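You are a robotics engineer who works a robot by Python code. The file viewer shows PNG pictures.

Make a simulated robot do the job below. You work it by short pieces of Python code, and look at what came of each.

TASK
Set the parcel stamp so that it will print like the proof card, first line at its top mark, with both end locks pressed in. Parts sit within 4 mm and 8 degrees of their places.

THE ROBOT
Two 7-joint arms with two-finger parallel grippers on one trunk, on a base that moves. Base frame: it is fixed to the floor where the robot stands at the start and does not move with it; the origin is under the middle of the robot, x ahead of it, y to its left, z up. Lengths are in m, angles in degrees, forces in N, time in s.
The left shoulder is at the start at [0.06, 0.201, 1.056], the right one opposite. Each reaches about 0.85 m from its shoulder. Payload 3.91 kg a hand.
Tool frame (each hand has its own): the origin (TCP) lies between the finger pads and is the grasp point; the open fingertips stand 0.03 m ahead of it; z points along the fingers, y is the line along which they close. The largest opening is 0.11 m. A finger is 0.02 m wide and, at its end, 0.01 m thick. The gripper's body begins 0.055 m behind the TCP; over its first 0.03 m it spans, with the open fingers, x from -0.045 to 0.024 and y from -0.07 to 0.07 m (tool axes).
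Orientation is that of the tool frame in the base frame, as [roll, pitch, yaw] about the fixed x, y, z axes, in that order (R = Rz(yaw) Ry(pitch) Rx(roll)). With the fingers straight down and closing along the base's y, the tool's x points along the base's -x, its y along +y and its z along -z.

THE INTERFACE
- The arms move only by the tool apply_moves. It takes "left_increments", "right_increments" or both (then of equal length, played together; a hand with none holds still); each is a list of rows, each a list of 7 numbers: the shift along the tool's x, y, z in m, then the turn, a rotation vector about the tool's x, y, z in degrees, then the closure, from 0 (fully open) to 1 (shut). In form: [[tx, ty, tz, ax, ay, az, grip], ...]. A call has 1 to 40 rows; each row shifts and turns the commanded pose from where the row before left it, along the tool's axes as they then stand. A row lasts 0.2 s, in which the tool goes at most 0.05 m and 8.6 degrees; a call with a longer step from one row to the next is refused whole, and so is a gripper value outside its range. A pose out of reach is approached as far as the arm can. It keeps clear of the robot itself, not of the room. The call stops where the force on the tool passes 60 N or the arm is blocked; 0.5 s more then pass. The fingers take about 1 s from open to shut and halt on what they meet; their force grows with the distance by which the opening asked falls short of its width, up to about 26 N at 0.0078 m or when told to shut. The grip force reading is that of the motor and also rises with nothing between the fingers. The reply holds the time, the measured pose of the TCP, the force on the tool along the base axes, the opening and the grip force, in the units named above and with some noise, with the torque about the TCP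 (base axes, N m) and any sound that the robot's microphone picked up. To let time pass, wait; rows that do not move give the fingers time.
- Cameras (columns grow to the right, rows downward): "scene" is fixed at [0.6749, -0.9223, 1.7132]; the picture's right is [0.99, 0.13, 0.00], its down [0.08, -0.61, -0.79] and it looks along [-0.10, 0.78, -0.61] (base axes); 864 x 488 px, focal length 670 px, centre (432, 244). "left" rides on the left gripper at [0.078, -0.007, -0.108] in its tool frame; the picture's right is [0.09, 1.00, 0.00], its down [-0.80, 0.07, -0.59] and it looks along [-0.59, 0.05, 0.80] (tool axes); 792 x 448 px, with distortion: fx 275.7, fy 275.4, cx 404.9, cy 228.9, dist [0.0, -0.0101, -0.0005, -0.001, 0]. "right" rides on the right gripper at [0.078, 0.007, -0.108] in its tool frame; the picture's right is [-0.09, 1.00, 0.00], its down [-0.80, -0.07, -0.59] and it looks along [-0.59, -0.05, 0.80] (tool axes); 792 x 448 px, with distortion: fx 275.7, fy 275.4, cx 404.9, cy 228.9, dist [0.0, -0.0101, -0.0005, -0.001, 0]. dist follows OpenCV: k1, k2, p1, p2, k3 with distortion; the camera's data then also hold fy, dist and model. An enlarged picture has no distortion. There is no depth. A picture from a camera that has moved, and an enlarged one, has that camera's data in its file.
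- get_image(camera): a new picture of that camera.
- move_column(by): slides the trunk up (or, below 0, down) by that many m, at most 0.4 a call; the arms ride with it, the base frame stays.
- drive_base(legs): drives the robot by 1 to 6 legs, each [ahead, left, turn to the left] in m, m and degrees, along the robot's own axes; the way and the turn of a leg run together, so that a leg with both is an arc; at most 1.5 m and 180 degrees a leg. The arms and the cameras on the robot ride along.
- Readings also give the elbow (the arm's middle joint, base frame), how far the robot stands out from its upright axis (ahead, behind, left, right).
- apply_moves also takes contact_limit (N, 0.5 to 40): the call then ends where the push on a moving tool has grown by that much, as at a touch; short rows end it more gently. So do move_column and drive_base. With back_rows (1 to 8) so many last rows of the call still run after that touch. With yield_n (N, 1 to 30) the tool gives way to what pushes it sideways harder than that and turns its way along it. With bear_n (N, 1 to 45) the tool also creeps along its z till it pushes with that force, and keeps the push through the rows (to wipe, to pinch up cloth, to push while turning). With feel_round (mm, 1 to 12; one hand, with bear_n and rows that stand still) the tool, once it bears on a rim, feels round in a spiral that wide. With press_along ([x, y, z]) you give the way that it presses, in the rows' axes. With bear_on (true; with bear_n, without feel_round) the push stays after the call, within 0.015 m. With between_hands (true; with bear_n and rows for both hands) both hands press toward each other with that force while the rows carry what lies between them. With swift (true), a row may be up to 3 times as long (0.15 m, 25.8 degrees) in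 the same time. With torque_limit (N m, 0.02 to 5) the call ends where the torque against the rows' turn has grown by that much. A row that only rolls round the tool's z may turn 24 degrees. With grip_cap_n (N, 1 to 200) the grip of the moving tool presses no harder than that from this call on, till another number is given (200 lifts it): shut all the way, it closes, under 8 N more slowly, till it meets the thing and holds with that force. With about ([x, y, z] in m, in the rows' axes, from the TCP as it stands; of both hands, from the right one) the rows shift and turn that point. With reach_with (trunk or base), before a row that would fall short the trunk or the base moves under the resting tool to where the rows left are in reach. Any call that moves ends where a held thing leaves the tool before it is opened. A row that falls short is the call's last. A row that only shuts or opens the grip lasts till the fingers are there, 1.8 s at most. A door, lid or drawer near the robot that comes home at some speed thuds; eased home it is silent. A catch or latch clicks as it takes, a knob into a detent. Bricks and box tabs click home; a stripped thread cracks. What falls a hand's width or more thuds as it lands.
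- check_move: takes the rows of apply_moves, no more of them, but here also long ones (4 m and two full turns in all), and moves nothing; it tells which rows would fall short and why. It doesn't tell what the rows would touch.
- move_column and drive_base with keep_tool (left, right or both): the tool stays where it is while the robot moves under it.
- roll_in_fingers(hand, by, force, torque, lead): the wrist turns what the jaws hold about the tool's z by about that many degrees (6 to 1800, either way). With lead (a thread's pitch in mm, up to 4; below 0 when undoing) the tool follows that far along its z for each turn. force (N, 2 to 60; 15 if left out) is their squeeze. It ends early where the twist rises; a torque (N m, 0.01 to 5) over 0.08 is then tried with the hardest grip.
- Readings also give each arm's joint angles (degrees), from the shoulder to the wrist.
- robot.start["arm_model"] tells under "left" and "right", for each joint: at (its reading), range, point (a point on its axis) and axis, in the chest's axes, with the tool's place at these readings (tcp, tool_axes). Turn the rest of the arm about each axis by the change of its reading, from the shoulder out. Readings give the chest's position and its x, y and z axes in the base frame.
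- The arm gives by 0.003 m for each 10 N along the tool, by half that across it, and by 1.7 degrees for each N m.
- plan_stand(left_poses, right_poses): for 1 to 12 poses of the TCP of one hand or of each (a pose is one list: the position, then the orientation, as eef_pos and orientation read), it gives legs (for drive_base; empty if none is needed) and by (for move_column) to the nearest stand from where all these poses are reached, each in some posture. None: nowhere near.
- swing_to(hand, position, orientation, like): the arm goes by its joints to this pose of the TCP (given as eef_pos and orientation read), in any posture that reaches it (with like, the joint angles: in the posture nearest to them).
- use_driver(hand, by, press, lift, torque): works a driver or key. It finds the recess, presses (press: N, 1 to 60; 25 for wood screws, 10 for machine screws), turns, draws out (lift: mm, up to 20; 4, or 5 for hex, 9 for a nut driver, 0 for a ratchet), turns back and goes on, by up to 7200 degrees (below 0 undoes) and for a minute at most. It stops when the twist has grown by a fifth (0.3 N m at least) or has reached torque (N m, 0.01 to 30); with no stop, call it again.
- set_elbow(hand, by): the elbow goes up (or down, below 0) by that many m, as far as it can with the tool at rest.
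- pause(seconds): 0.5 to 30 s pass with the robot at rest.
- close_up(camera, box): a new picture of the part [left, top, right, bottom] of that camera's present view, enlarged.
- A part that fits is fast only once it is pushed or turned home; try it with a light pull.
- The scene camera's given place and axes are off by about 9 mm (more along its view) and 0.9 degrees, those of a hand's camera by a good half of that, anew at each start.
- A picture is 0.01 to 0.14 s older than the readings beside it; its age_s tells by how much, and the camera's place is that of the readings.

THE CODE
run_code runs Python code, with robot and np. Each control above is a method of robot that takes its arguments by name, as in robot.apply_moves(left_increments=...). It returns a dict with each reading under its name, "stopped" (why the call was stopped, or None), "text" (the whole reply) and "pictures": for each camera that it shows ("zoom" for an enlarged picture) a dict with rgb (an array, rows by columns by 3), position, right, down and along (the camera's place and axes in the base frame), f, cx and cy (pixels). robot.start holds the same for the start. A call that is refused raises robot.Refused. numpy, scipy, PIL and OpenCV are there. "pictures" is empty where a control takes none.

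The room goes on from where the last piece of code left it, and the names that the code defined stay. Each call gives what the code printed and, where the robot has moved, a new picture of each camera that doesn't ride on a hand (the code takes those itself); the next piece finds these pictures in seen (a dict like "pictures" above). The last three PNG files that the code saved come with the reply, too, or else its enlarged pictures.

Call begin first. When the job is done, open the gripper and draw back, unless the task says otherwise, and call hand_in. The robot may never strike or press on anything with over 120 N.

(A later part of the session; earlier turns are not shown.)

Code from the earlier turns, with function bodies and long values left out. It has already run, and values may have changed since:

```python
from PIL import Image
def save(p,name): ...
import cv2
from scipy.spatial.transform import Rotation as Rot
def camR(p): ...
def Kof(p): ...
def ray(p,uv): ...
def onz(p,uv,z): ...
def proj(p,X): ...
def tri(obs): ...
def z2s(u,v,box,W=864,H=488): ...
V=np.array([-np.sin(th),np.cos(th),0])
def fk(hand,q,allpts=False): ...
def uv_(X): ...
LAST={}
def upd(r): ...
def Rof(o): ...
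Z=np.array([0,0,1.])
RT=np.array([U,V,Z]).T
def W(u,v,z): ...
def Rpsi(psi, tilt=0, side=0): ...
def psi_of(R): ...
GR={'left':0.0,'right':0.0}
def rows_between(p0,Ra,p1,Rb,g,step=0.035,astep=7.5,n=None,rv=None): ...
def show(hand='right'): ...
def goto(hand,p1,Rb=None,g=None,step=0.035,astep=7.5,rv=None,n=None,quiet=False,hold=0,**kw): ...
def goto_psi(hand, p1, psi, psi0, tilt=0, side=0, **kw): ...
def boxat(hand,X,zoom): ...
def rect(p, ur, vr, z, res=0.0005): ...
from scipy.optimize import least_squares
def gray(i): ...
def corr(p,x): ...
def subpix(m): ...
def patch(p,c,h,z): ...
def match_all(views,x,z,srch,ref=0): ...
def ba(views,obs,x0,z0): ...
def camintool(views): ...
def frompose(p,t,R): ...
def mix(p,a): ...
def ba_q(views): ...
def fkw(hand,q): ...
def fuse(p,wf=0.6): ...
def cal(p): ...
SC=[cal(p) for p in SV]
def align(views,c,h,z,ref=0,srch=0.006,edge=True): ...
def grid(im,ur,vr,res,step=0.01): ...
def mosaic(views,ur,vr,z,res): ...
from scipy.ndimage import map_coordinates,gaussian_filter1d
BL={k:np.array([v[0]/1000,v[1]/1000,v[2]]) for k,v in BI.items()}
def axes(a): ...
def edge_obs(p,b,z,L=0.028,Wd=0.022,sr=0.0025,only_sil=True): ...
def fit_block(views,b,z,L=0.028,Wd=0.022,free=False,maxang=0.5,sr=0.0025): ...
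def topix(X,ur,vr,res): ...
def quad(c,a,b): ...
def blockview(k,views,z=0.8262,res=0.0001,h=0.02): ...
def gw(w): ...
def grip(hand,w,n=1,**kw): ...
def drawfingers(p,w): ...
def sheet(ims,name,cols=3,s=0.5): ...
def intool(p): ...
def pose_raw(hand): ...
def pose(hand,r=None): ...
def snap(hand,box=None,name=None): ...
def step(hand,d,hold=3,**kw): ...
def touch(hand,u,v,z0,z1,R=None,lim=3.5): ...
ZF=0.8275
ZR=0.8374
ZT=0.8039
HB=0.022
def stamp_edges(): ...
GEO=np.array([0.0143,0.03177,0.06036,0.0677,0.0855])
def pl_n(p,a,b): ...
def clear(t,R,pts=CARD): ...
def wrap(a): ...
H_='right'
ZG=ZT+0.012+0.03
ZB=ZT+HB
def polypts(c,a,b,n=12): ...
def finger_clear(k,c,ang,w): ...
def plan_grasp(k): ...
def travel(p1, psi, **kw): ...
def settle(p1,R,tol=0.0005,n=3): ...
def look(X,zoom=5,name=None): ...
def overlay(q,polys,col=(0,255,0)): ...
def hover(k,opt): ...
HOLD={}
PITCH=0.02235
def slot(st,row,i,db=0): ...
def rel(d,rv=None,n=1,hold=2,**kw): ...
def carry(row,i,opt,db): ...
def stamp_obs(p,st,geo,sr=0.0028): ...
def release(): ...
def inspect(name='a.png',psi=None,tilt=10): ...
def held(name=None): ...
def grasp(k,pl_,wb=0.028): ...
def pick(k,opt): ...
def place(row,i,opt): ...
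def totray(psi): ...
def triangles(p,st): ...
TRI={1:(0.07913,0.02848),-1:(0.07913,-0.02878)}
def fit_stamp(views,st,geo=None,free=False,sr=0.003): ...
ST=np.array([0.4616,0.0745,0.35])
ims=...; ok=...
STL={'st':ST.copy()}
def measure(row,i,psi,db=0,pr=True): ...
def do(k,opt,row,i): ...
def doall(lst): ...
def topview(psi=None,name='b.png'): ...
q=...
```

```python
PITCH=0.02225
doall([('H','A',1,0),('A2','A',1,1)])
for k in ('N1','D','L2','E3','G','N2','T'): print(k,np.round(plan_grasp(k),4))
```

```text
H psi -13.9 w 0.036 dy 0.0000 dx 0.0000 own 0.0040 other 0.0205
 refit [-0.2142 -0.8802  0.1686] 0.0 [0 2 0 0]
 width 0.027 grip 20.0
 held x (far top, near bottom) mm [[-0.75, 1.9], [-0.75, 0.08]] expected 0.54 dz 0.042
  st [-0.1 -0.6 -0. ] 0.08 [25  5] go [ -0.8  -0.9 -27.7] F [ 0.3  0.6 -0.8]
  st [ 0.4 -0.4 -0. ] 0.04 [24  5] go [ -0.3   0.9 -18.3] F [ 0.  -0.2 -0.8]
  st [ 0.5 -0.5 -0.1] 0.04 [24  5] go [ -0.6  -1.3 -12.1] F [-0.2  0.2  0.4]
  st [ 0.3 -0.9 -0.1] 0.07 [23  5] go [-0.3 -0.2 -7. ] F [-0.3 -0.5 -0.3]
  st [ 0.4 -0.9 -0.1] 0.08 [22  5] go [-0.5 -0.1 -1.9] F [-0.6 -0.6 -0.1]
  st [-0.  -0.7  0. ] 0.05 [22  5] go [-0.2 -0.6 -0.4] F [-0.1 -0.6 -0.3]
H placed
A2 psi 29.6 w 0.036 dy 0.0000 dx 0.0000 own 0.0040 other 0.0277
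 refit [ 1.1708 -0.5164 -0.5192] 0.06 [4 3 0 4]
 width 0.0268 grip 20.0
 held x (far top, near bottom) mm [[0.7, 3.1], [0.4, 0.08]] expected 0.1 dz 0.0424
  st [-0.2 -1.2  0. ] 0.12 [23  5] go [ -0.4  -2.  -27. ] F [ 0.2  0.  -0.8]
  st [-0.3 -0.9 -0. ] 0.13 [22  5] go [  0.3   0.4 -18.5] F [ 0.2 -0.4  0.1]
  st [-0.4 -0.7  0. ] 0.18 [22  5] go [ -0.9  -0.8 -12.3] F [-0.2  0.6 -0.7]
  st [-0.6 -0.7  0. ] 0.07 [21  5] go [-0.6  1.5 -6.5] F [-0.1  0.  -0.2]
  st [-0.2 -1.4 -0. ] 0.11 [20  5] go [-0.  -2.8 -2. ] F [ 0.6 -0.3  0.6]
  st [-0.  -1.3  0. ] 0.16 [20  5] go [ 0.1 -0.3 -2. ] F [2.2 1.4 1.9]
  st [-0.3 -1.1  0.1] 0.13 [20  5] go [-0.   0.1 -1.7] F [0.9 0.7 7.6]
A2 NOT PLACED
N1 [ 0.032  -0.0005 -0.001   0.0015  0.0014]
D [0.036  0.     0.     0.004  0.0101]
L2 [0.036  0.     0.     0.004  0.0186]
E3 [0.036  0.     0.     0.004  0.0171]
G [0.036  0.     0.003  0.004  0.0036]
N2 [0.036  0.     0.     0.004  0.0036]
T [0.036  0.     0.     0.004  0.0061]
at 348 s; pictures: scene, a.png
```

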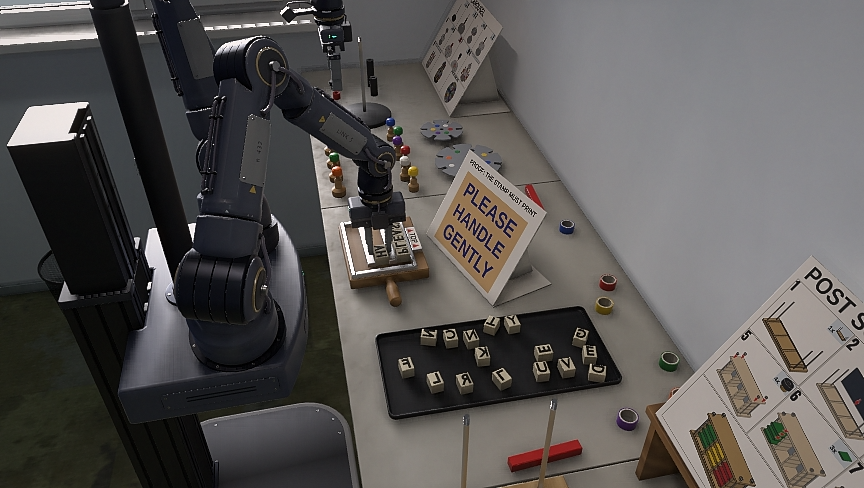

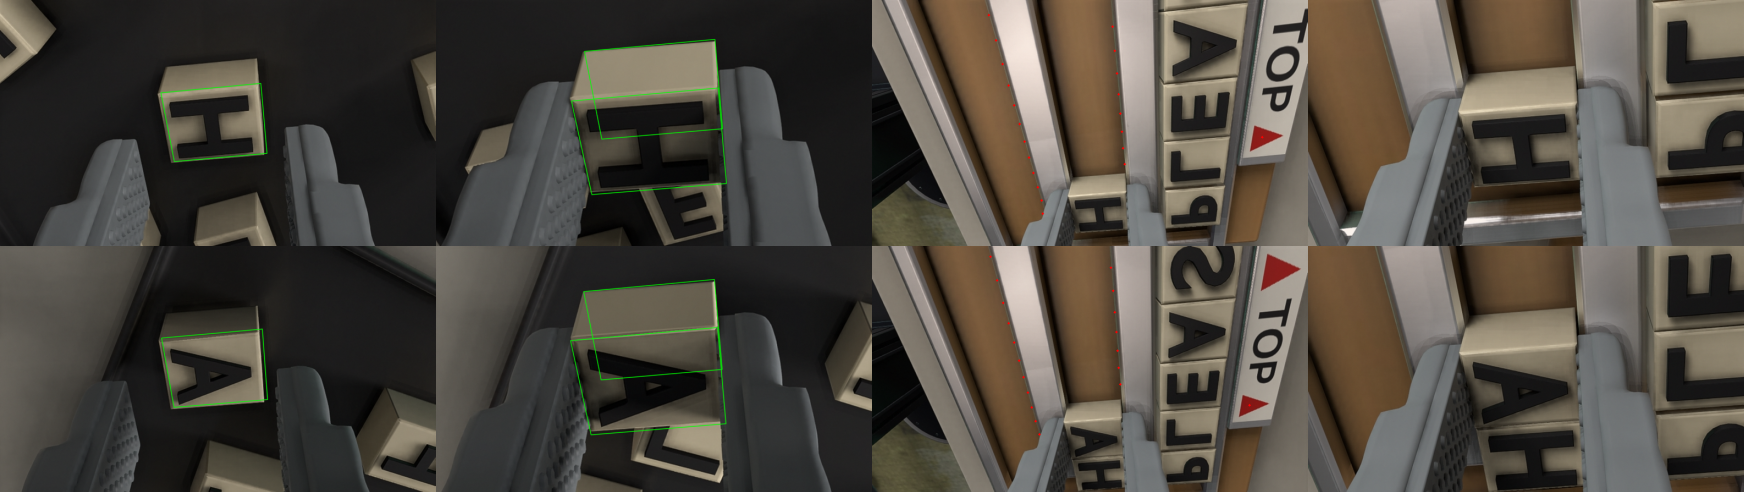

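```python
rel(Z*0.0015,n=1);show()
t,R=pose(H_);I0=look(t+R@np.array([0,0,0.03]),6)['rgb']
grip(H_,0.0345,3);I1=look(t+R@np.array([0,0,0.03]),6)['rgb']
release()
sheet([I0,I1],'a.png',cols=2,s=1)
q,st=topview()
```

```text
right uvz [0.4615 0.0389 0.8719] psi -89.5 zaxis [ 0.004  0.003 -1.   ] F [1.4, 2.7, 5.2] w 0.0268 gf 20.2 q [-72.9, 61.7, -36.7, 100.8, 27.8, 43.1, 115.2] stop None t 349.0
stamp [-0.13 -0.42  0.15] 0.05 [31 22]
at 354 s; pictures: scene, a.png, b.png
```

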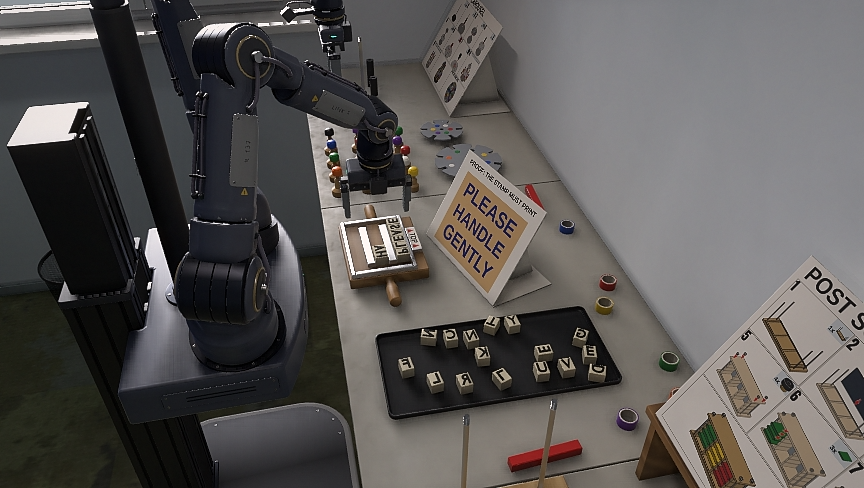

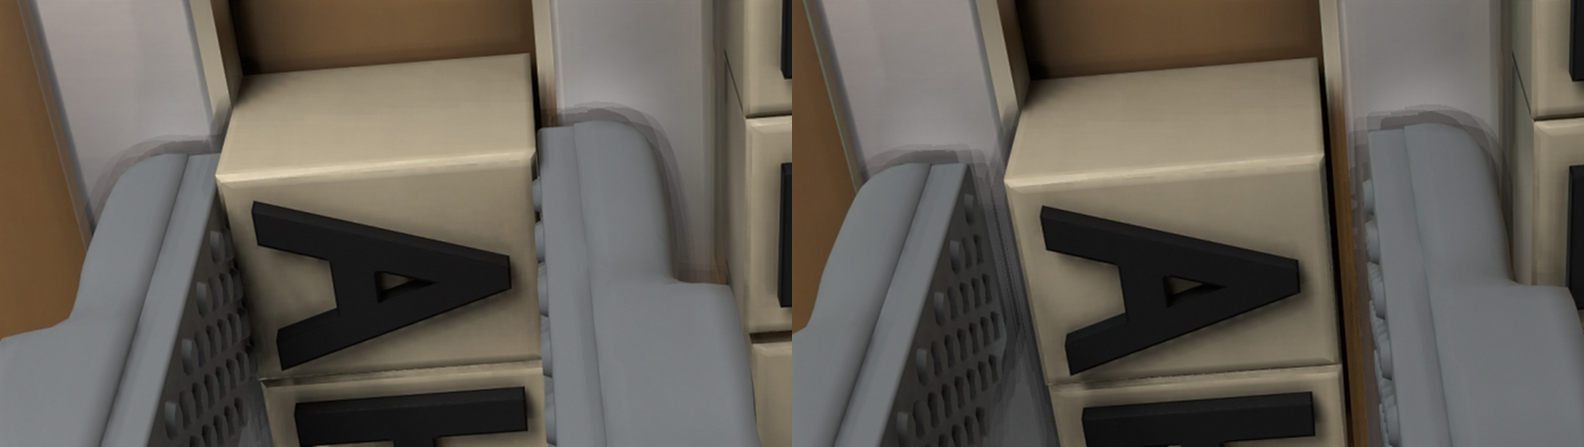

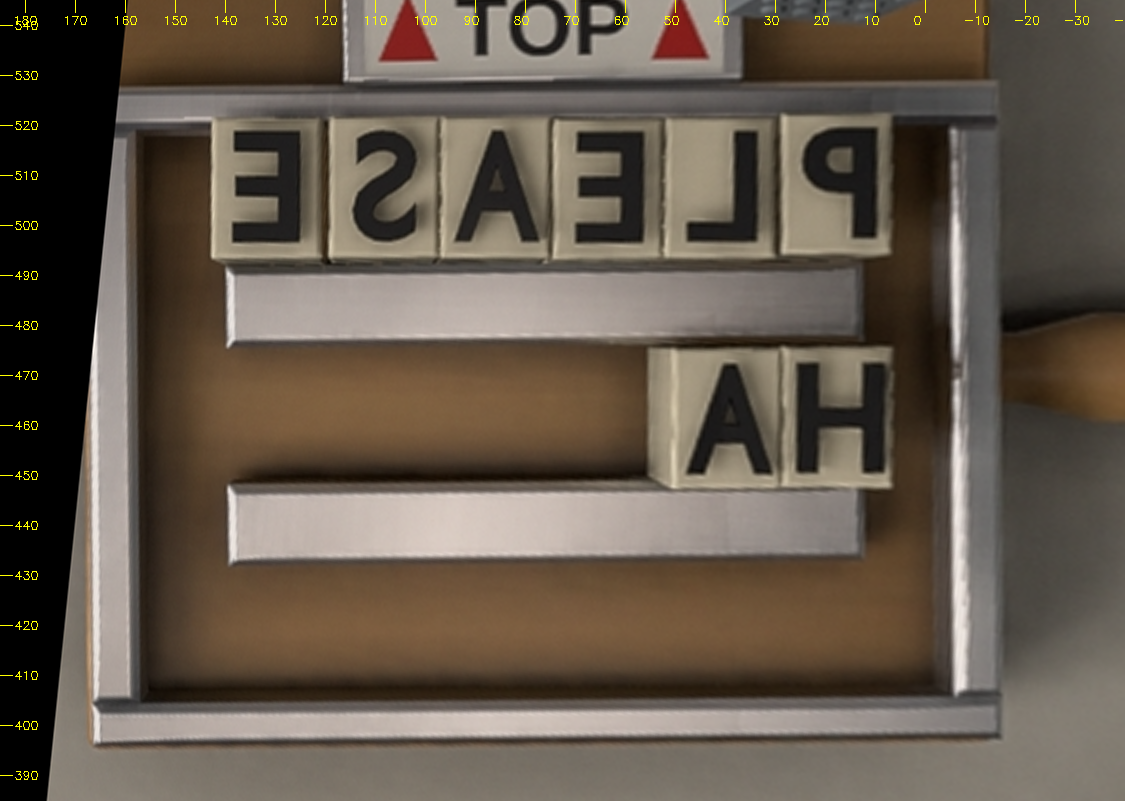

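```python
def place(row,i,opt):
    db=0.0025 if i>0 else 0.0005
    psi=carry(row,i,opt,db)
    def go(h,db,lim=None,kr=1.0,n=3):
        d,rv,I,nn,q=measure(row,i,psi,db)
        r=rel(d+Z*h,rv*kr,n=n,**({'contact_limit':lim} if lim else {}))
        if r['stopped']: print('  stop:',r['stopped'][:70]);show()
        return r['stopped'],I
    s,I0=go(0.019,db,6)
    if not s: s,I=go(0.012,db,6,0.7)
    if not s: s,I=go(0.007,db,6,0.5)
    if not s: s,I=go(0.0025,db,6,0.3)
    if s: return False,[I0,look(pose(H_)[0]-Z*0.03,4)['rgb']]
    s,I=go(0.0008,0.0003 if i<5 else 0,6,0,n=3)
    for j in range(2):
        d,rv,I,nn,q=measure(row,i,psi,0);fz=LAST[H_+'_force'][2]
        if d@V<-0.0008 or (d[2]<-0.0006 and fz<2):
            rel(V*min(d@V,0)*0.6+Z*(min(d[2],0) if fz<2 else 0),n=2,contact_limit=5)
        else: break
    t,R=pose(H_);I2=look(t+R@np.array([0,0,0.03]),4)['rgb']
    ok=abs(d[2])<0.0025 and abs(d@V)<0.002
    if ok: release()
    return ok,[I,I2]
def relocate(k,psi,new):
    b=BL[k];c=W(b[0],b[1],0);R=Rpsi(psi);GR[H_]=gw(0.031)
    travel(c+Z*0.91,psi,quiet=True);goto(H_,c+Z*0.875,R,quiet=True,hold=2)
    q=look(c+Z*ZB,4);up,lf=axes(b[2]);I0=overlay(q,[quad(c+Z*ZB,up*.014,lf*.011)])
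    goto(H_,c+Z*0.860,R,quiet=True,hold=1)
    r=goto(H_,c+Z*ZG,R,step=0.004,contact_limit=5,quiet=True)
    if r['stopped']: raise RuntimeError('touch')
    grip(H_,0.015,3);show();t,Rc=pose(H_);off=Rc.T@(c+Z*ZT-t)
    goto(H_,t+Z*0.035,R,step=0.012,quiet=True)
    psi2=psi+new[2]-b[2];R2=Rpsi(psi2);off[1]=0;t2=W(new[0],new[1],ZT)-R2@off
    travel(t2+Z*0.035,psi2,quiet=True);goto(H_,t2+Z*0.008,R2,quiet=True,step=0.012)
    r=goto(H_,t2-Z*0.0005,R2,step=0.002,contact_limit=4,quiet=True);show()
    grip(H_,0.032,2);rel(Z*0.035,n=3,hold=2)
    BL[k]=np.array(new,float);c=W(new[0],new[1],ZB);q=look(c,4);up,lf=axes(new[2])
    return [I0,overlay(q,[quad(c,up*.014,lf*.011)])]
totray(-21)
ims=relocate('N1',-21,(0.497,-0.232,0.0))
sheet(ims,'a.png',cols=2,s=1);print(plan_grasp('N1'))
```

```text
right uvz [ 0.5174 -0.208   0.8468] psi -21.2 zaxis [ 0.001 -0.001 -1.   ] F [0.0, 0.7, 2.1] w 0.021 gf 20.1 q [-31.7, 42.9, -28.2, 117.0, -2.3, 27.1, 33.6] stop None t 362.2
STOPPED stopped in row 5 (right hand): the force on the tool changed by as much as was asked; the commanded pose now lies on the row's line, as far along as the tool got
right uvz [ 0.4965 -0.2324  0.8473] psi -0.2 zaxis [ 0.001 -0.002 -1.   ] F [-0.9, -0.4, -0.3] w 0.021 gf 19.9 q [-26.4, 38.6, -25.3, 121.9, -10.9, 24.7, 16.6] stop stopped in row 5 (right hand): the force on the tool changed by as much as was asked; the commanded pose now lies on the row's line, as far along as the tool got t 367.1
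(0.036, np.float64(0.0), np.float64(0.0), np.float64(0.003999999999999998), np.float64(0.01724720459231563))
at 369 s; pictures: scene, a.png
```

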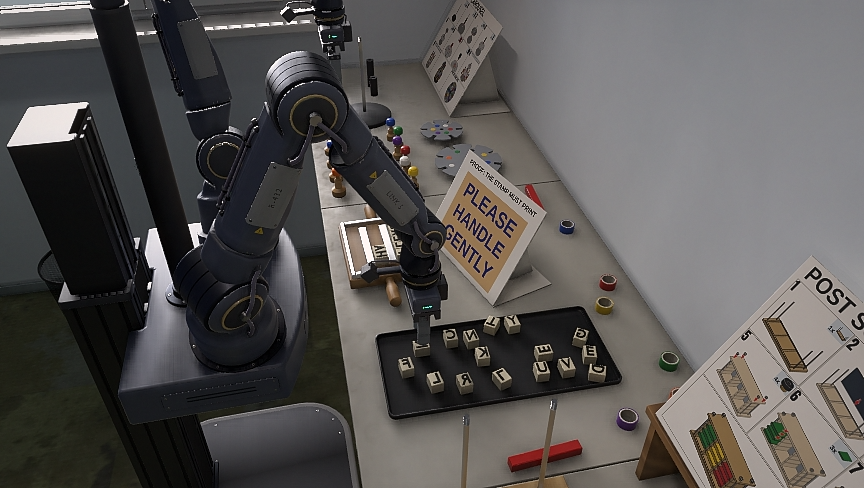

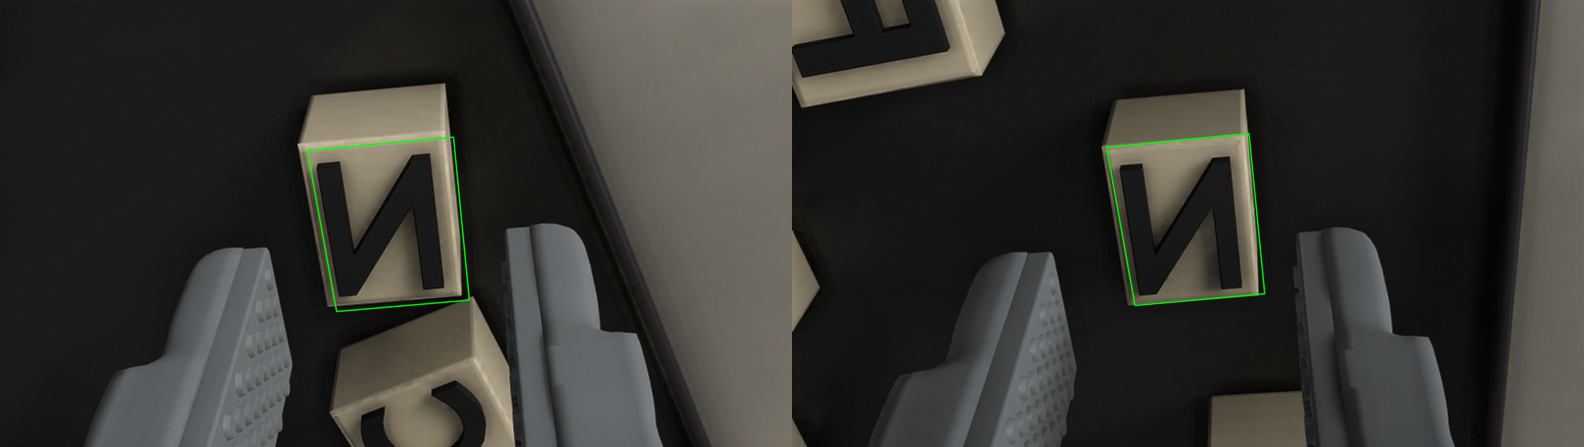

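```python
BL['N1'][:2]+=[-0.0001,-0.0006]
_totray=totray
def totray(psi):
    if uv_(pose(H_)[0])[1]<-0.18:
        t,R=pose(H_);goto(H_,t*[1,1,0]+Z*0.915,quiet=True);return
    _totray(psi)
if doall([('N1','B',1,2),('D','A',1,3)]): show()
```

```text
N1 psi 90.0 w 0.036 dy 0.0000 dx 0.0000 own 0.0040 other 0.0166
 refit [-0.0781 -0.0675 -0.8384] 0.02 [4 0 4 0]
 width 0.0268 grip 19.8
 held x (far top, near bottom) mm [[-0.2, 0.13], [-0.35, 0.13]] expected -0.48 dz 0.0413
  st [ 0.2  0.1 -0.2] 0.04 [15 13] go [ -1.7   0.2 -26.7] F [0.1 0.2 0.5]
  st [ 0.3 -0.1  0. ] 0.02 [16 10] go [ -0.6  -2.1 -18.9] F [-0.1 -0.3 -0.8]
  st [ 0.1 -0.1  0. ] 0.01 [14 10] go [  0.1   1.3 -11.7] F [ 0.2  0.2 -0.6]
  st [-0.3  0.1  0.1] 0.01 [13 10] go [-0.3  0.6 -8. ] F [-0.9  0.4  1.3]
  st [ 0.2  0.7 -0.4] 0.15 [12 10] go [ 0.6 -1.3 -3.1] F [ 0.7  0.4 -0.5]
  st [-0.  -0.2 -0. ] 0.01 [12 10] go [ 0. -1. -1.] F [-1.1 -0.6 -0.1]
  st [ 0.2  0.  -0.1] 0.05 [12 10] go [ 0.1 -1.2 -0.9] F [ 0.3 -0.4 -0.8]
N1 placed
D psi 63.6 w 0.036 dy 0.0000 dx 0.0000 own 0.0040 other 0.0101
 refit [ 1.0031  1.1857 -0.6883] 0.0 [0 3 0 4]
 width 0.0266 grip 19.8
 !! odd x
 held x (far top, near bottom) mm [[-2.45, 0.1], [-2.45, 0.07]] expected 0.72 dz 0.0431
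  st [-0.8 -1.1 -0.2] 0.07 [18 13] go [  0.    0.1 -27.3] F [-0.6 -1.1 -0.5]
  st [-0.7 -1.5  0. ] 0.06 [18 10] go [  0.2  -0.2 -17.9] F [-0.6 -0.8 -1. ]
  st [-0.6 -1.5  0. ] 0.08 [16  5] go [ -0.4   0.6 -11.7] F [ 0.3  0.6 -0.2]
  st [-0.5 -1.8  0. ] 0.06 [18 10] go [ 0.1 -0.5 -7. ] F [ 0.6 -0.2  0.2]
  st [-0.9 -1.3  0. ] 0.01 [17 10] go [ 0.  -1.4 -1.4] F [ 1.3 -1.1 -0.5]
  st [-0.8 -1.4 -0. ] 0.02 [16  5] go [ 0.  -0.2 -1.2] F [ 1.4  0.1 -1. ]
  st [-0.9 -1.3  0. ] 0.04 [16  5] go [ 0.   0.5 -0.1] F [ 2.   1.  -0.5]
D placed
right uvz [0.4609 0.083  0.9181] psi -89.7 zaxis [-0.004 -0.001 -1.   ] F [0.7, -1.3, 0.5] w 0.0349 gf 0.0 q [-73.7, 59.5, -33.8, 91.4, 20.5, 52.9, 125.9] stop None t 424.1
at 424 s; pictures: scene, a.png
```

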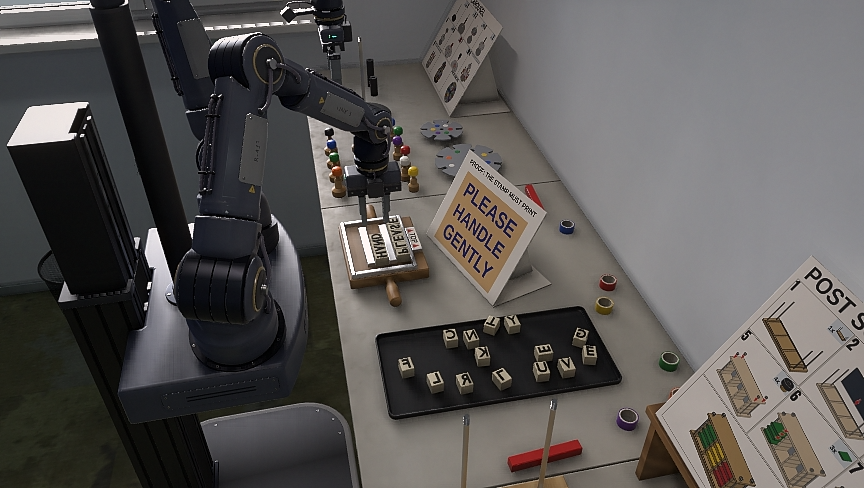

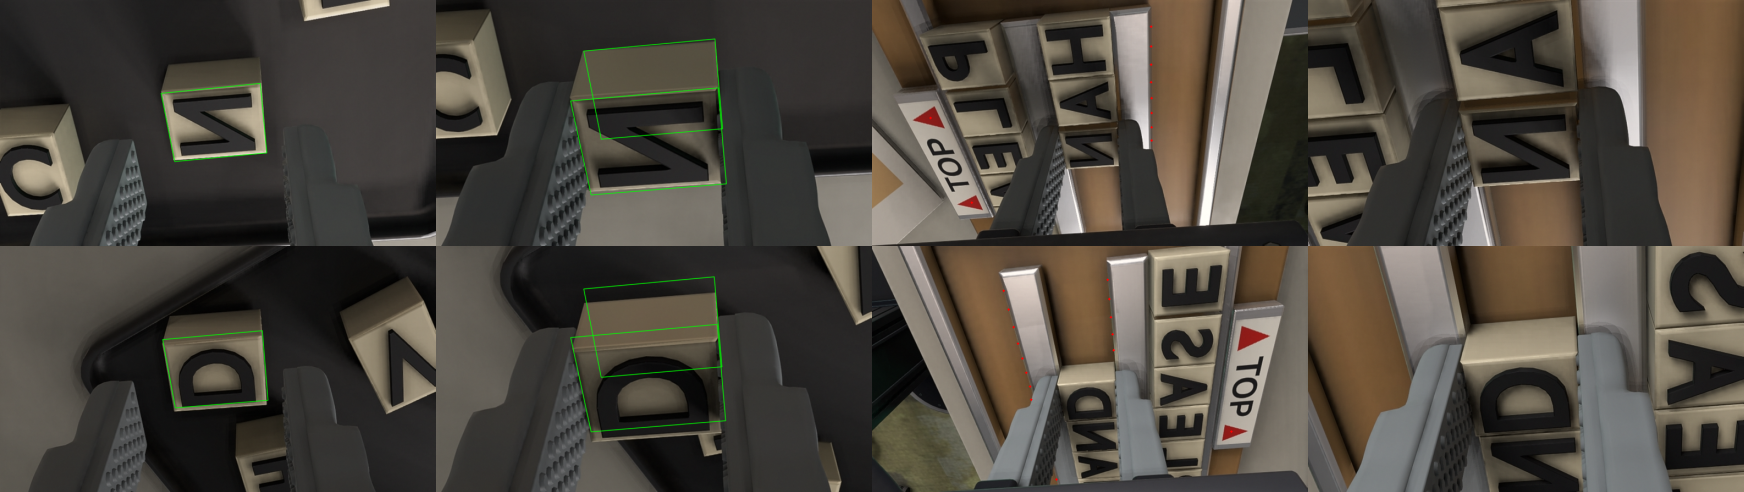

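```python
def held(name=None):
    t,R=pose(H_);p=snap(H_,boxat(H_,t+R@np.array([0,-0.008,0.026]),5));o=intool(p)
    g=gray(p['rgb']);zb=HOLD['dz'];zt_=zb-HB;out=[]
    for sx,z in((-1,zt_+0.0005),(1,zb-0.0005)):
        xs=[]
        for y in np.arange(-0.009,0.0091,0.003):
            ds=np.arange(0.005,0.018,0.00005);uv=proj(o,[[sx*d,y,z] for d in ds]);I=map_coordinates(g,[uv[:,1],uv[:,0]],order=1)
            G=-gaussian_filter1d(I,2,order=1);G[:3]=0
            j=np.argmax(G);xs.append(sx*(ds[j]-0.011))
        out.append((np.median(xs),np.std(xs)))
    print(' held x (far top, near bottom) mm',np.round(np.array(out)*1000,2).tolist(),'expected',round(HOLD['x0']*1000,2),'dz',round(zb,4))
    x=out[1][0] if out[1][1]<0.0003 else out[0][0]
    HOLD['x']=x
    I=overlay(o,[quad(np.array([x,0,z]),np.array([.011,0,0]),np.array([0,.014,0])) for z in(zb,zt_)])
    if abs(out[0][0]-out[1][0])>0.0006 and abs(x-HOLD['x0'])>0.002:
        Image.fromarray(I).save('b.png');raise RuntimeError('unsure of held x')
    return I
q,st=topview()
```

```text
stamp [-0.35 -0.74  0.09] 0.08 [26 22]
at 425 s; pictures: scene, b.png
```

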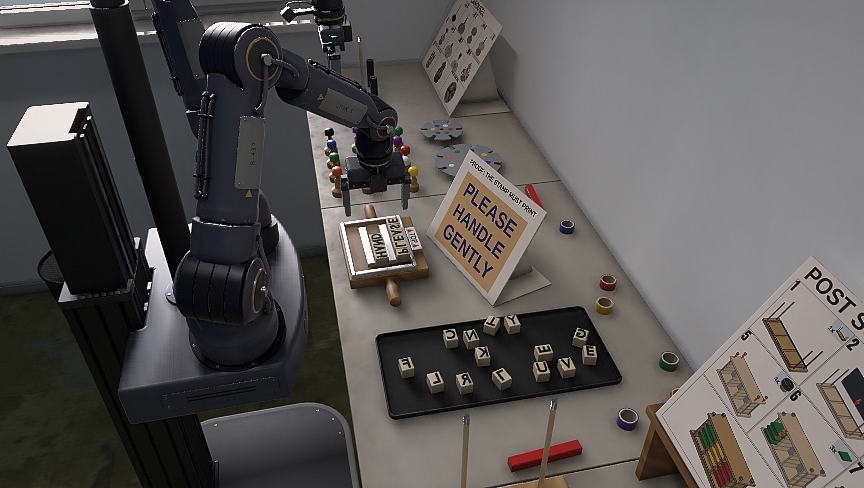

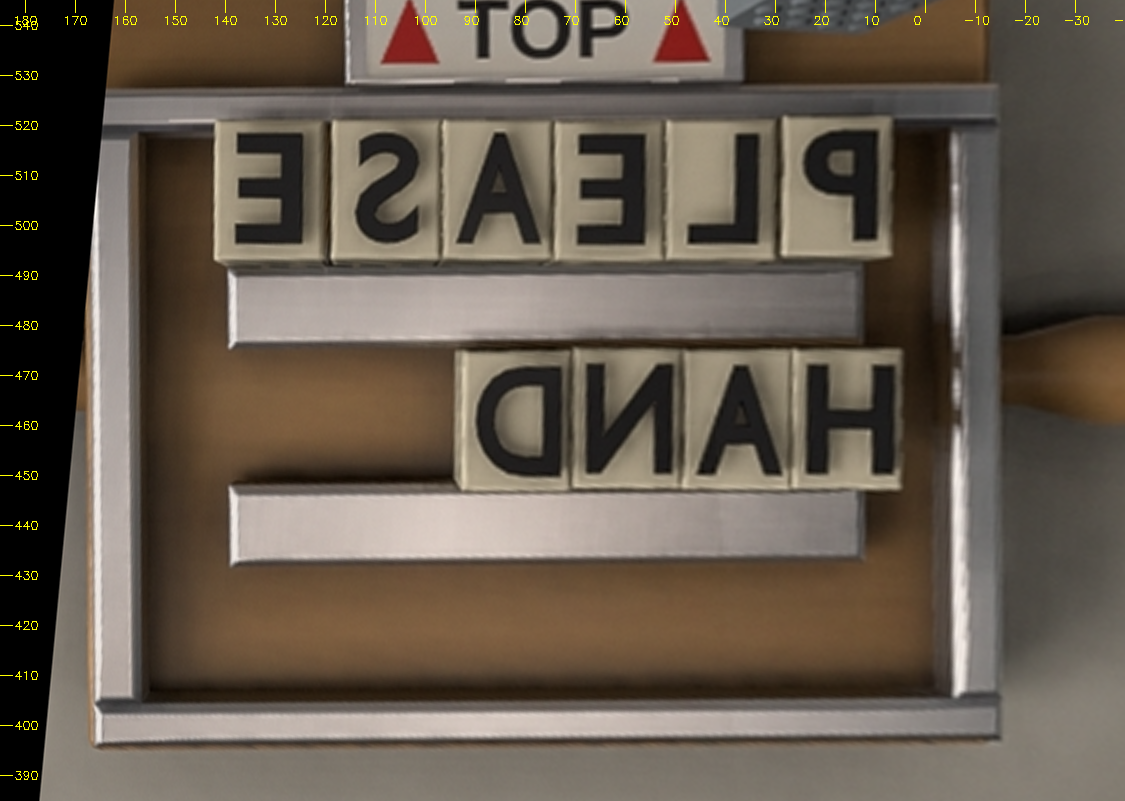

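```python
PITCH=0.0223
if doall([('L2','A',1,4),('E3','B',1,5)]): q,st=topview()
```

```text
L2 psi 5.8 w 0.036 dy 0.0000 dx 0.0000 own 0.0040 other 0.0186
 refit [ 0.0084 -0.0182 -0.3374] 0.0 [0 1 0 4]
 width 0.0271 grip 20.5
 held x (far top, near bottom) mm [[-0.15, 0.49], [-0.25, 0.11]] expected 0.54 dz 0.0417
  st [-0.9 -0.8 -0. ] 0.07 [15 21] go [ -0.8  -0.8 -28.2] F [0.6 0.2 0.3]
  st [-1.  -1.3 -0.2] 0.19 [15 21] go [  0.7  -0.1 -18.6] F [ 0.5 -0.6 -0.7]
  st [-0.2 -1.6 -0.3] 0.14 [13 19] go [  1.1  -0.3 -11.7] F [ 0.1 -0.3 -0.7]
  st [-0.9 -0.8 -0.1] 0.15 [10 13] go [-0.3  0.6 -7.3] F [ 0.1 -0.3 -1. ]
  st [-1.4 -1.3 -0.3] 0.2 [13 17] go [ 0.  -1.7 -2.3] F [ 0.   0.3 -0.8]
  st [-1.1 -1.3 -0.2] 0.13 [13 17] go [-0.  -0.9 -0.8] F [ 0.1 -0.1  1.1]
  st [-1.  -1.2 -0.3] 0.07 [11 11] go [-0.4 -0.8 -0.6] F [-0.4 -0.3  2.6]
L2 placed
E3 psi 88.3 w 0.036 dy 0.0000 dx 0.0000 own 0.0040 other 0.0171
 refit [ 0.1912 -0.2829 -0.241 ] 0.01 [4 0 4 0]
 width 0.0268 grip 20.4
 held x (far top, near bottom) mm [[-0.75, 0.07], [-0.75, 0.08]] expected 0.62 dz 0.0419
  st [-1.  -0.4  0. ] 0.02 [14  6] go [ -1.   -0.3 -28.5] F [ 1.  -1.5  0.3]
  st [-0.9 -0.8 -0. ] 0.02 [12  1] go [ -0.6  -0.1 -20.3] F [-0.8 -0.4 -0.1]
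  st [-0.5 -0.6  0. ] 0.02 [12  0] go [  0.6   0.3 -11.8] F [ 1.1 -1.2 -0.3]
  st [-0.9 -0.6 -0. ] 0.03 [12  0] go [ 0.5  0.3 -6.3] F [ 0.9 -0.   0.1]
  st [-0.5 -0.6 -0. ] 0.02 [11  0] go [-0.1 -2.3 -3. ] F [-2.  -0.2 -0.3]
  st [-0.5 -0.6  0. ] 0.01 [11  0] go [-0.1 -0.2 -1.3] F [-2.7 -0.   0.6]
  st [-0.8 -0.6  0. ] 0.02 [11  0] go [-0.1 -0.2  0.2] F [-2.8 -0.4  3.3]
E3 placed
stamp [-0.63 -0.83 -0.08] 0.04 [20 22]
at 483 s; pictures: scene, a.png, b.png
```

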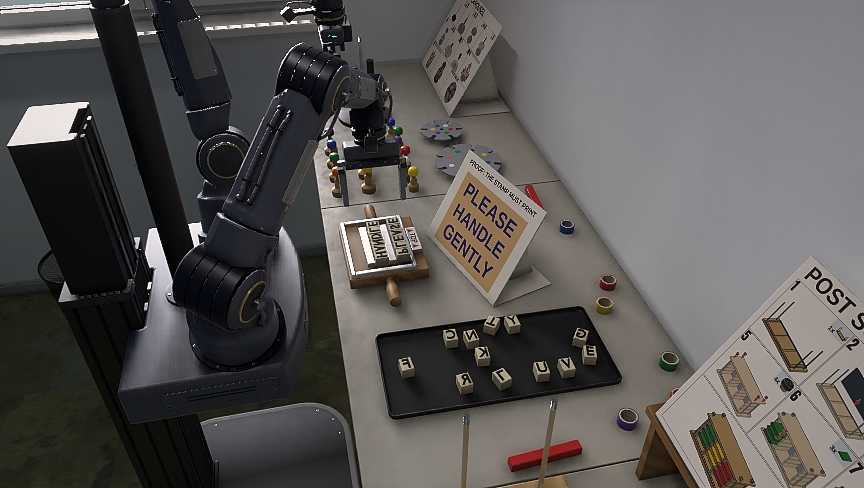

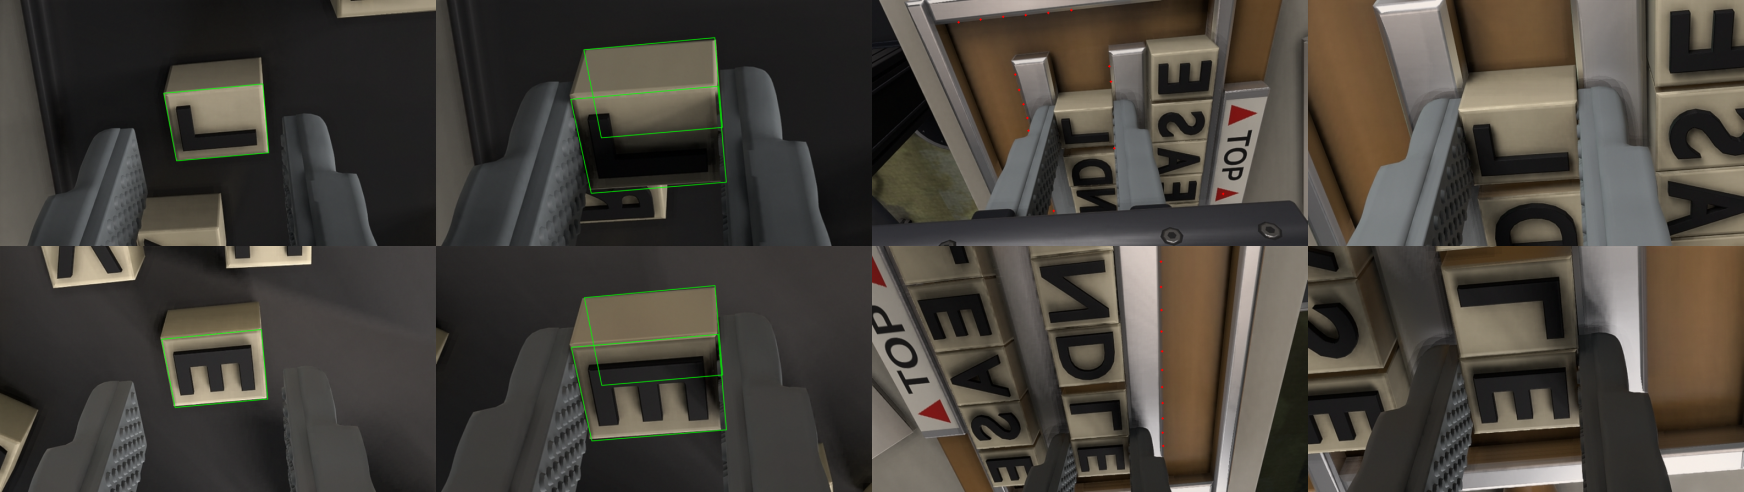

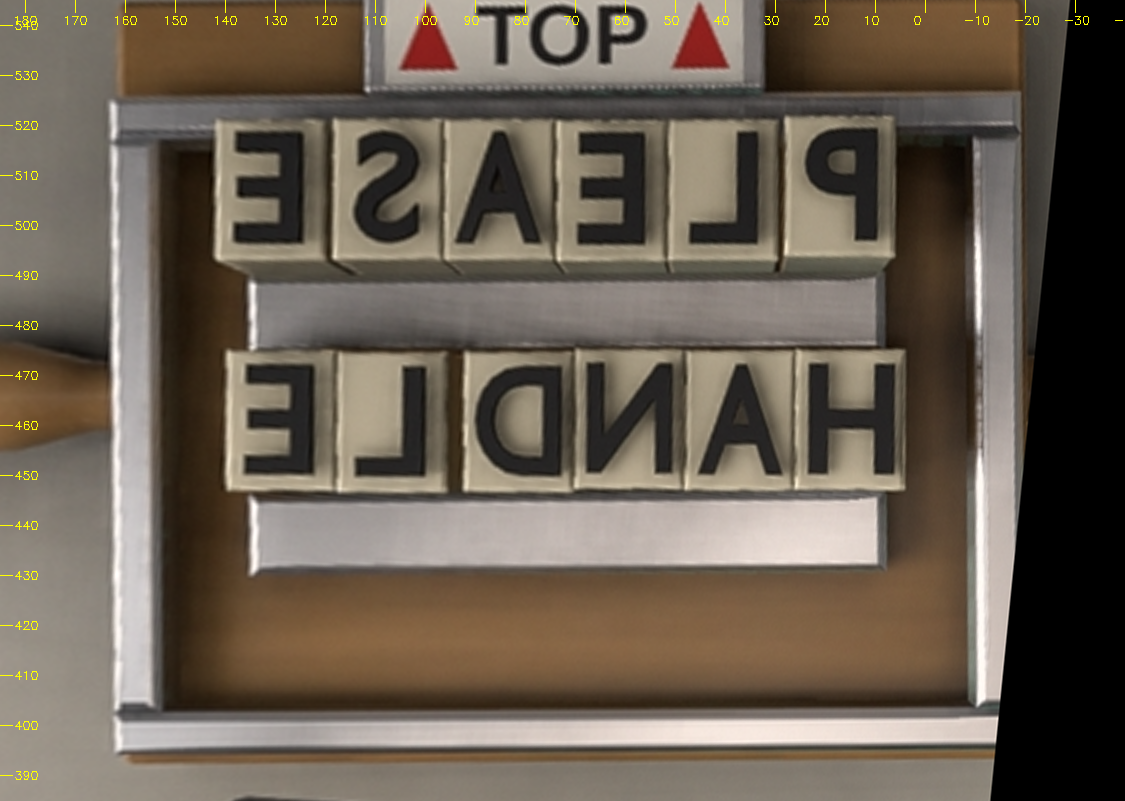

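```python
ST=np.array([0.4612,0.0739,0.33])
_goto=goto
MINC={'v':0.012}
def goto(hand,p1,Rb=None,**kw):
    p0,Ra=pose(hand);Rb_=Ra if Rb is None else Rb;rv=Rot.from_matrix(Rb_@Ra.T).as_rotvec()
    if np.linalg.norm(p1-p0)>0.01 or np.linalg.norm(rv)>0.05:
        m=min(clear(p0+(np.array(p1)-p0)*s,Rot.from_rotvec(rv*s).as_matrix()@Ra) for s in np.linspace(0,1,12))
        if m<MINC['v']: raise RuntimeError('too near the card: %.3f'%m)
    return _goto(hand,p1,Rb,**kw)
if doall([('G','A',2,0),('E4','B',2,1),('N2','A',2,2)]): show()
```

```text
G psi -36.8 w 0.036 dy 0.0000 dx 0.0030 own 0.0040 other 0.0036
Traceback (most recent call last):
  File "code37", line 29, in pick
    q,x,n,pl_,I1=hover(k,opt)
                 ~~~~~^^^^^^^
  File "code31", line 51, in hover
    x,e,n=fit_block([q],b,ZB-0.0005,L=0.0283,Wd=0.0223,maxang=0.8,sr=0.002)
          ~~~~~~~~~^^^^^^^^^^^^^^^^^^^^^^^^^^^^^^^^^^^^^^^^^^^^^^^^^^^^^^^^
  File "code21", line 40, in fit_block
    s=least_squares(f,np.r_[b,[L,Wd] if free else []],loss='soft_l1',f_scale=0.3,x_scale=np.r_[1e-3,1e-3,1,[1e-3,1e-3] if free else []]);b=s.x[:3]
  File "code21", line 38, in f
    up,lf=axes(y[2]);X=O+D*((z-O[:,2])/D[:,2])[:,None]-W(y[0],y[1],z)
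                               ~^^^^^
IndexError: too many indices for array: array is 1-dimensional, but 2 were indexed
at 490 s; pictures: scene, 627_zoom.png
```

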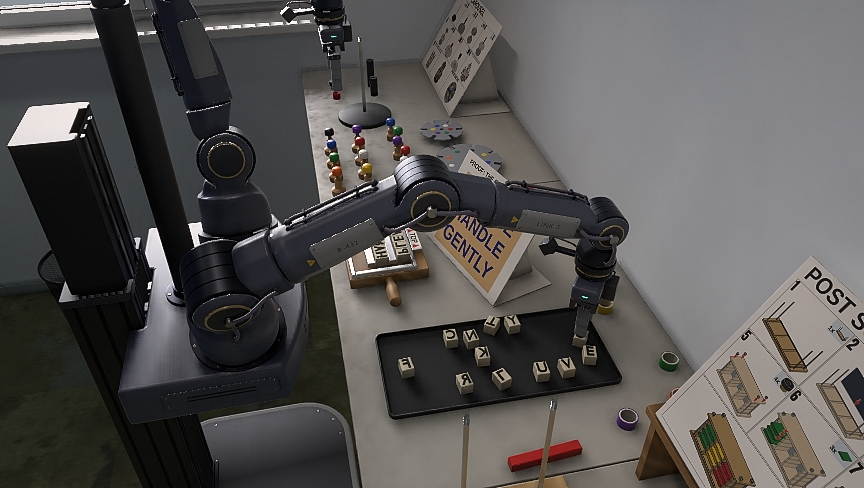

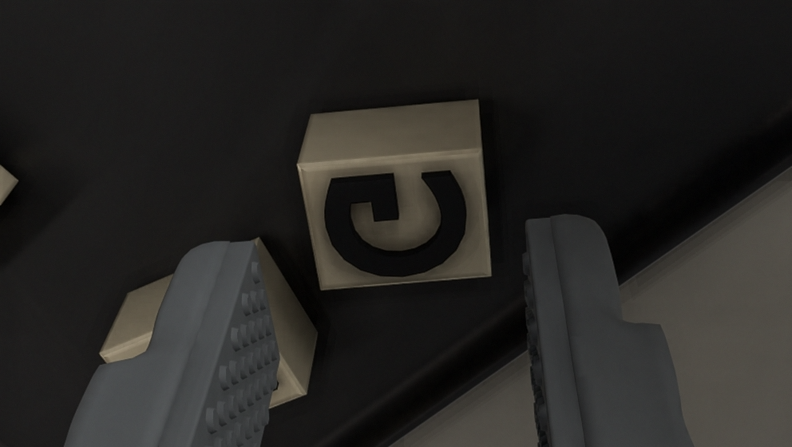

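```python
def hover(k,opt):
    b=BL[k];psi=wrap(b[2]+(90 if opt=='B' else -90));w,dy,dx,own,fc=plan_grasp(k)
    print(k,'psi %.1f w %.3f dy %.4f dx %.4f own %.4f other %.4f'%(psi,w,dy,dx,own,fc))
    GR[H_]=gw(w)
    travel(W(b[0],b[1],0.91),psi,quiet=True)
    goto(H_,W(b[0],b[1],0.878),Rpsi(psi),quiet=True,hold=2)
    q=look(W(b[0],b[1],ZB),4);q2=dict(q);g=gray(q['rgb']);q2['g']=g*170/np.percentile(g[150:300,300:480],90);x=b;n=None
    try:
        x,e,n=fit_block([q2],b,ZB-0.0005,L=0.0283,Wd=0.0223,maxang=0.8,sr=0.002);print(' refit',((x-b)*[1000,1000,1]).round(1),round(e,2),n)
    except Exception as ex: print(' no refit')
    up,lf=axes(b[2])
    return q,x,n,(w,dy,dx,psi),overlay(q,[quad(W(b[0],b[1],ZB),up*.014,lf*.011)])
if doall([('G','A',2,0),('E4','B',2,1),('N2','A',2,2)]): show()
```

```text
G psi -36.8 w 0.036 dy 0.0000 dx 0.0030 own 0.0040 other 0.0036
 refit [ 0.1  0.5 -0.3] 0.04 [4 4 0 4]
 width 0.0273 grip 20.4
 held x (far top, near bottom) mm [[-2.3, 2.83], [-2.6, 0.14]] expected -3.76 dz 0.0415
  st [ 0.6 -0.4 -0. ] 0.03 [12  1] go [  0.    0.7 -28.5] F [-0.  -0.9 -0.2]
  st [ 1.  -0.3 -0.1] 0.03 [11  2] go [ -0.8   1.1 -20.2] F [ 0.4  0.3 -0.7]
  st [ 0.7 -0.1 -0.1] 0.02 [11  1] go [  0.2   1.1 -11.3] F [ 0.8 -0.5  0.1]
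  st [ 1.3 -0.8 -0.1] 0.01 [10  1] go [-0.8 -1.1 -8.5] F [0.6 0.8 0. ]
  st [ 0.8 -0.4 -0.1] 0.03 [9 2] go [ 0.1  0.7 -1.8] F [0.4 0.6 0.4]
  st [ 0.8 -0.3 -0.1] 0.02 [9 1] go [-0.4 -0.2 -1.2] F [-0.3  0.3  0.6]
  st [ 0.3 -0.2 -0.1] 0.01 [9 1] go [-0.4 -0.1 -0.1] F [-0.4  0.4 -0.1]
G placed
E4 psi -18.0 w 0.036 dy 0.0000 dx 0.0000 own 0.0040 other 0.0236
 refit [ 0.4  1.  -0.1] 0.0 [4 0 4 0]
 width 0.0271 grip 20.9
 held x (far top, near bottom) mm [[0.6, 0.36], [0.5, 0.1]] expected 0.85 dz 0.0416
  st [ 0.9 -0.4  0.4] 0.17 [ 8 17] go [  0.3  -1.8 -28.2] F [-0.1 -0.4 -0.2]
  st [ 0.9 -0.1  0.2] 0.05 [ 7 17] go [ -0.    0.3 -18.7] F [ 0.3  0.5 -0.2]
  st [ 0.6 -0.4  0.2] 0.08 [ 7 18] go [  0.2  -0.1 -12.2] F [ 1.1  0.4 -0.2]
  st [ 1.1 -0.4  0.3] 0.07 [ 7 17] go [-0.  -0.1 -7.9] F [-0.6  0.2  0. ]
  st [ 1.2 -0.2  0.3] 0.11 [ 7 17] go [ 0.3 -2.1 -3.3] F [-0.9  0.3  0.1]
  st [ 1.3 -0.   0.3] 0.09 [ 7 16] go [ 0.2 -0.3 -0.7] F [-2.3  0.5  1. ]
  st [ 1.3 -0.   0.2] 0.08 [ 7 16] go [ 0.2 -0.3 -0.7] F [-2.7 -0.1  1.4]
E4 placed
N2 psi 4.0 w 0.036 dy 0.0000 dx 0.0000 own 0.0040 other 0.0036
 refit [-0.4 -0.3 -0.1] 0.01 [0 4 0 4]
 width 0.0269 grip 20.6
 held x (far top, near bottom) mm [[1.95, 1.72], [1.9, 0.08]] expected 1.02 dz 0.0416
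  st [ 1.2 -0.9  0. ] 0.04 [11  6] go [  1.4  -1.3 -27.8] F [-1.1  0.2 -0.4]
  st [ 1.  -1.3  0.2] 0.04 [10  5] go [  1.   -1.1 -21.2] F [ 0.1  0.3 -0.3]
  st [ 0.5 -1.2  0.1] 0.06 [9 6] go [ -1.4   1.2 -10.5] F [ 0.5 -0.6 -0.4]
  st [ 0.5 -1.8  0.1] 0.03 [9 6] go [-0.  -1.  -7.5] F [-0.2 -0.5 -0.7]
  st [ 0.5 -1.4  0.2] 0.04 [8 6] go [ 0.3 -2.6 -3. ] F [1.5 0.4 0. ]
  st [ 0.6 -1.  -0. ] 0.02 [7 1] go [-0.1  0.3 -0.4] F [ 1.4 -0.2 -0.1]
N2 placed
right uvz [0.4152 0.0586 0.9186] psi -89.4 zaxis [ 0.001 -0.002 -1.   ] F [0.0, -0.1, 0.1] w 0.0347 gf 0.2 q [-78.1, 53.7, -32.4, 102.5, 18.8, 47.4, 128.6] stop None t 567.6
at 568 s; pictures: scene, a.png
```

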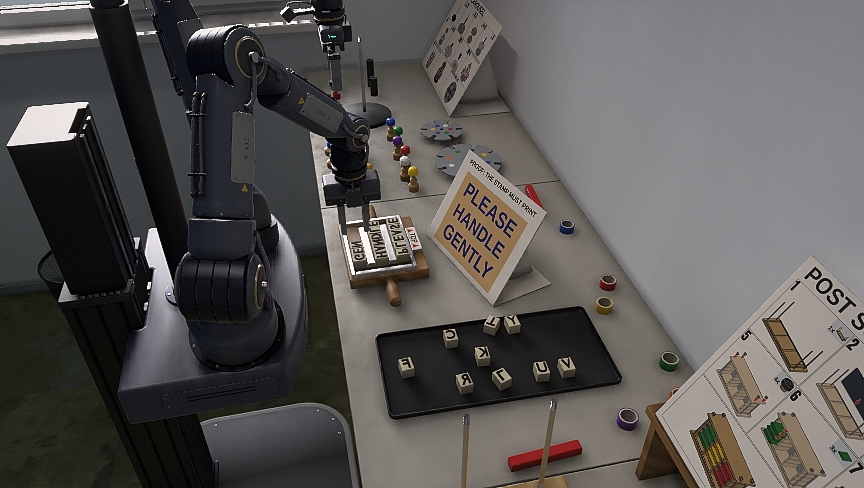

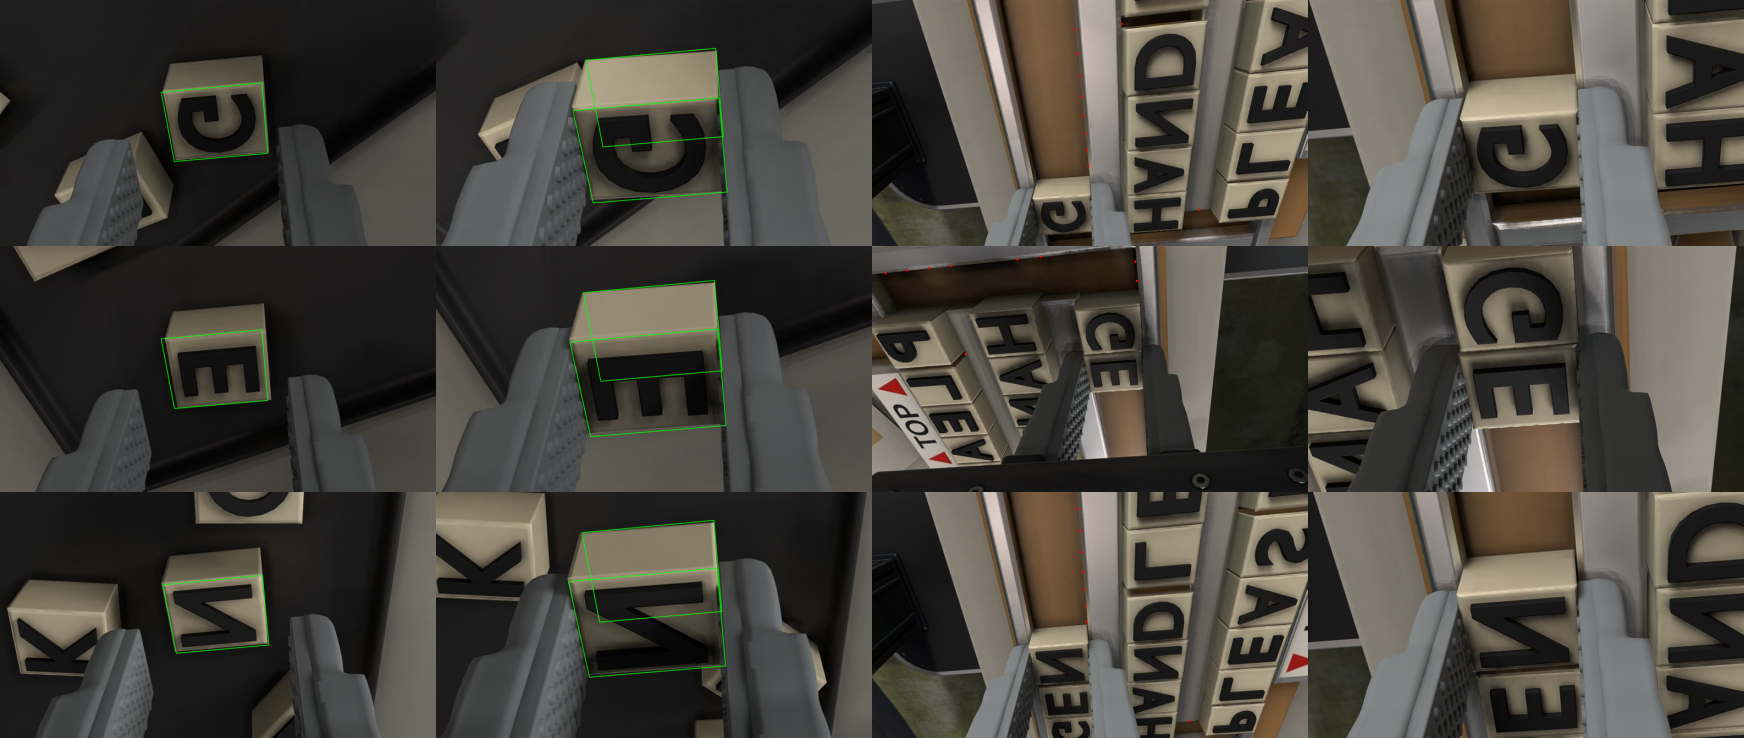

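```python
if doall([('T','B',2,3),('L3','B',2,4)]): show()
b=BL['Y'];print([round(clear(W(b[0],b[1],z),Rpsi(92.4)),3) for z in(0.846,0.87,0.9,0.91)])
```

```text
T psi -38.4 w 0.036 dy 0.0000 dx 0.0000 own 0.0040 other 0.0061
 refit [ 4.3 -5.7 -0.2] 0.0 [2 0 0 0]
 width 0.0272 grip 20.1
 held x (far top, near bottom) mm [[0.55, 0.14], [0.25, 0.06]] expected -0.17 dz 0.0417
  st [ 0.7 -0.4 -0.2] 0.03 [4 9] go [  1.2  -0.6 -27.5] F [-0.5  0.3 -0.5]
  st [ 0.3 -0.3 -0.2] 0.01 [4 9] go [  0.2   0.2 -18.5] F [0.1 0.6 0.5]
  st [ 0.2 -0.1 -0.1] 0.02 [4 8] go [ -0.8   0.4 -12.1] F [-0.1 -0.9  0.1]
  stop: stopped in row 4 (right hand): the force on the tool changed by as muc
right uvz [0.4156 0.0882 0.8785] psi 90.2 zaxis [-0.001  0.001 -1.   ] F [0.0, -0.8, -0.4] w 0.0271 gf 20.2 q [-49.0, 56.8, 8.4, 98.0, -26.3, 45.4, -13.1] stop stopped in row 4 (right hand): the force on the tool changed by as much as was asked; the commanded pose now lies on the row's line, as far along as the tool got t 590.4
T NOT PLACED
[np.float64(0.034), np.float64(0.036), np.float64(0.04), np.float64(0.041)]
at 590 s; pictures: scene, a.png
```

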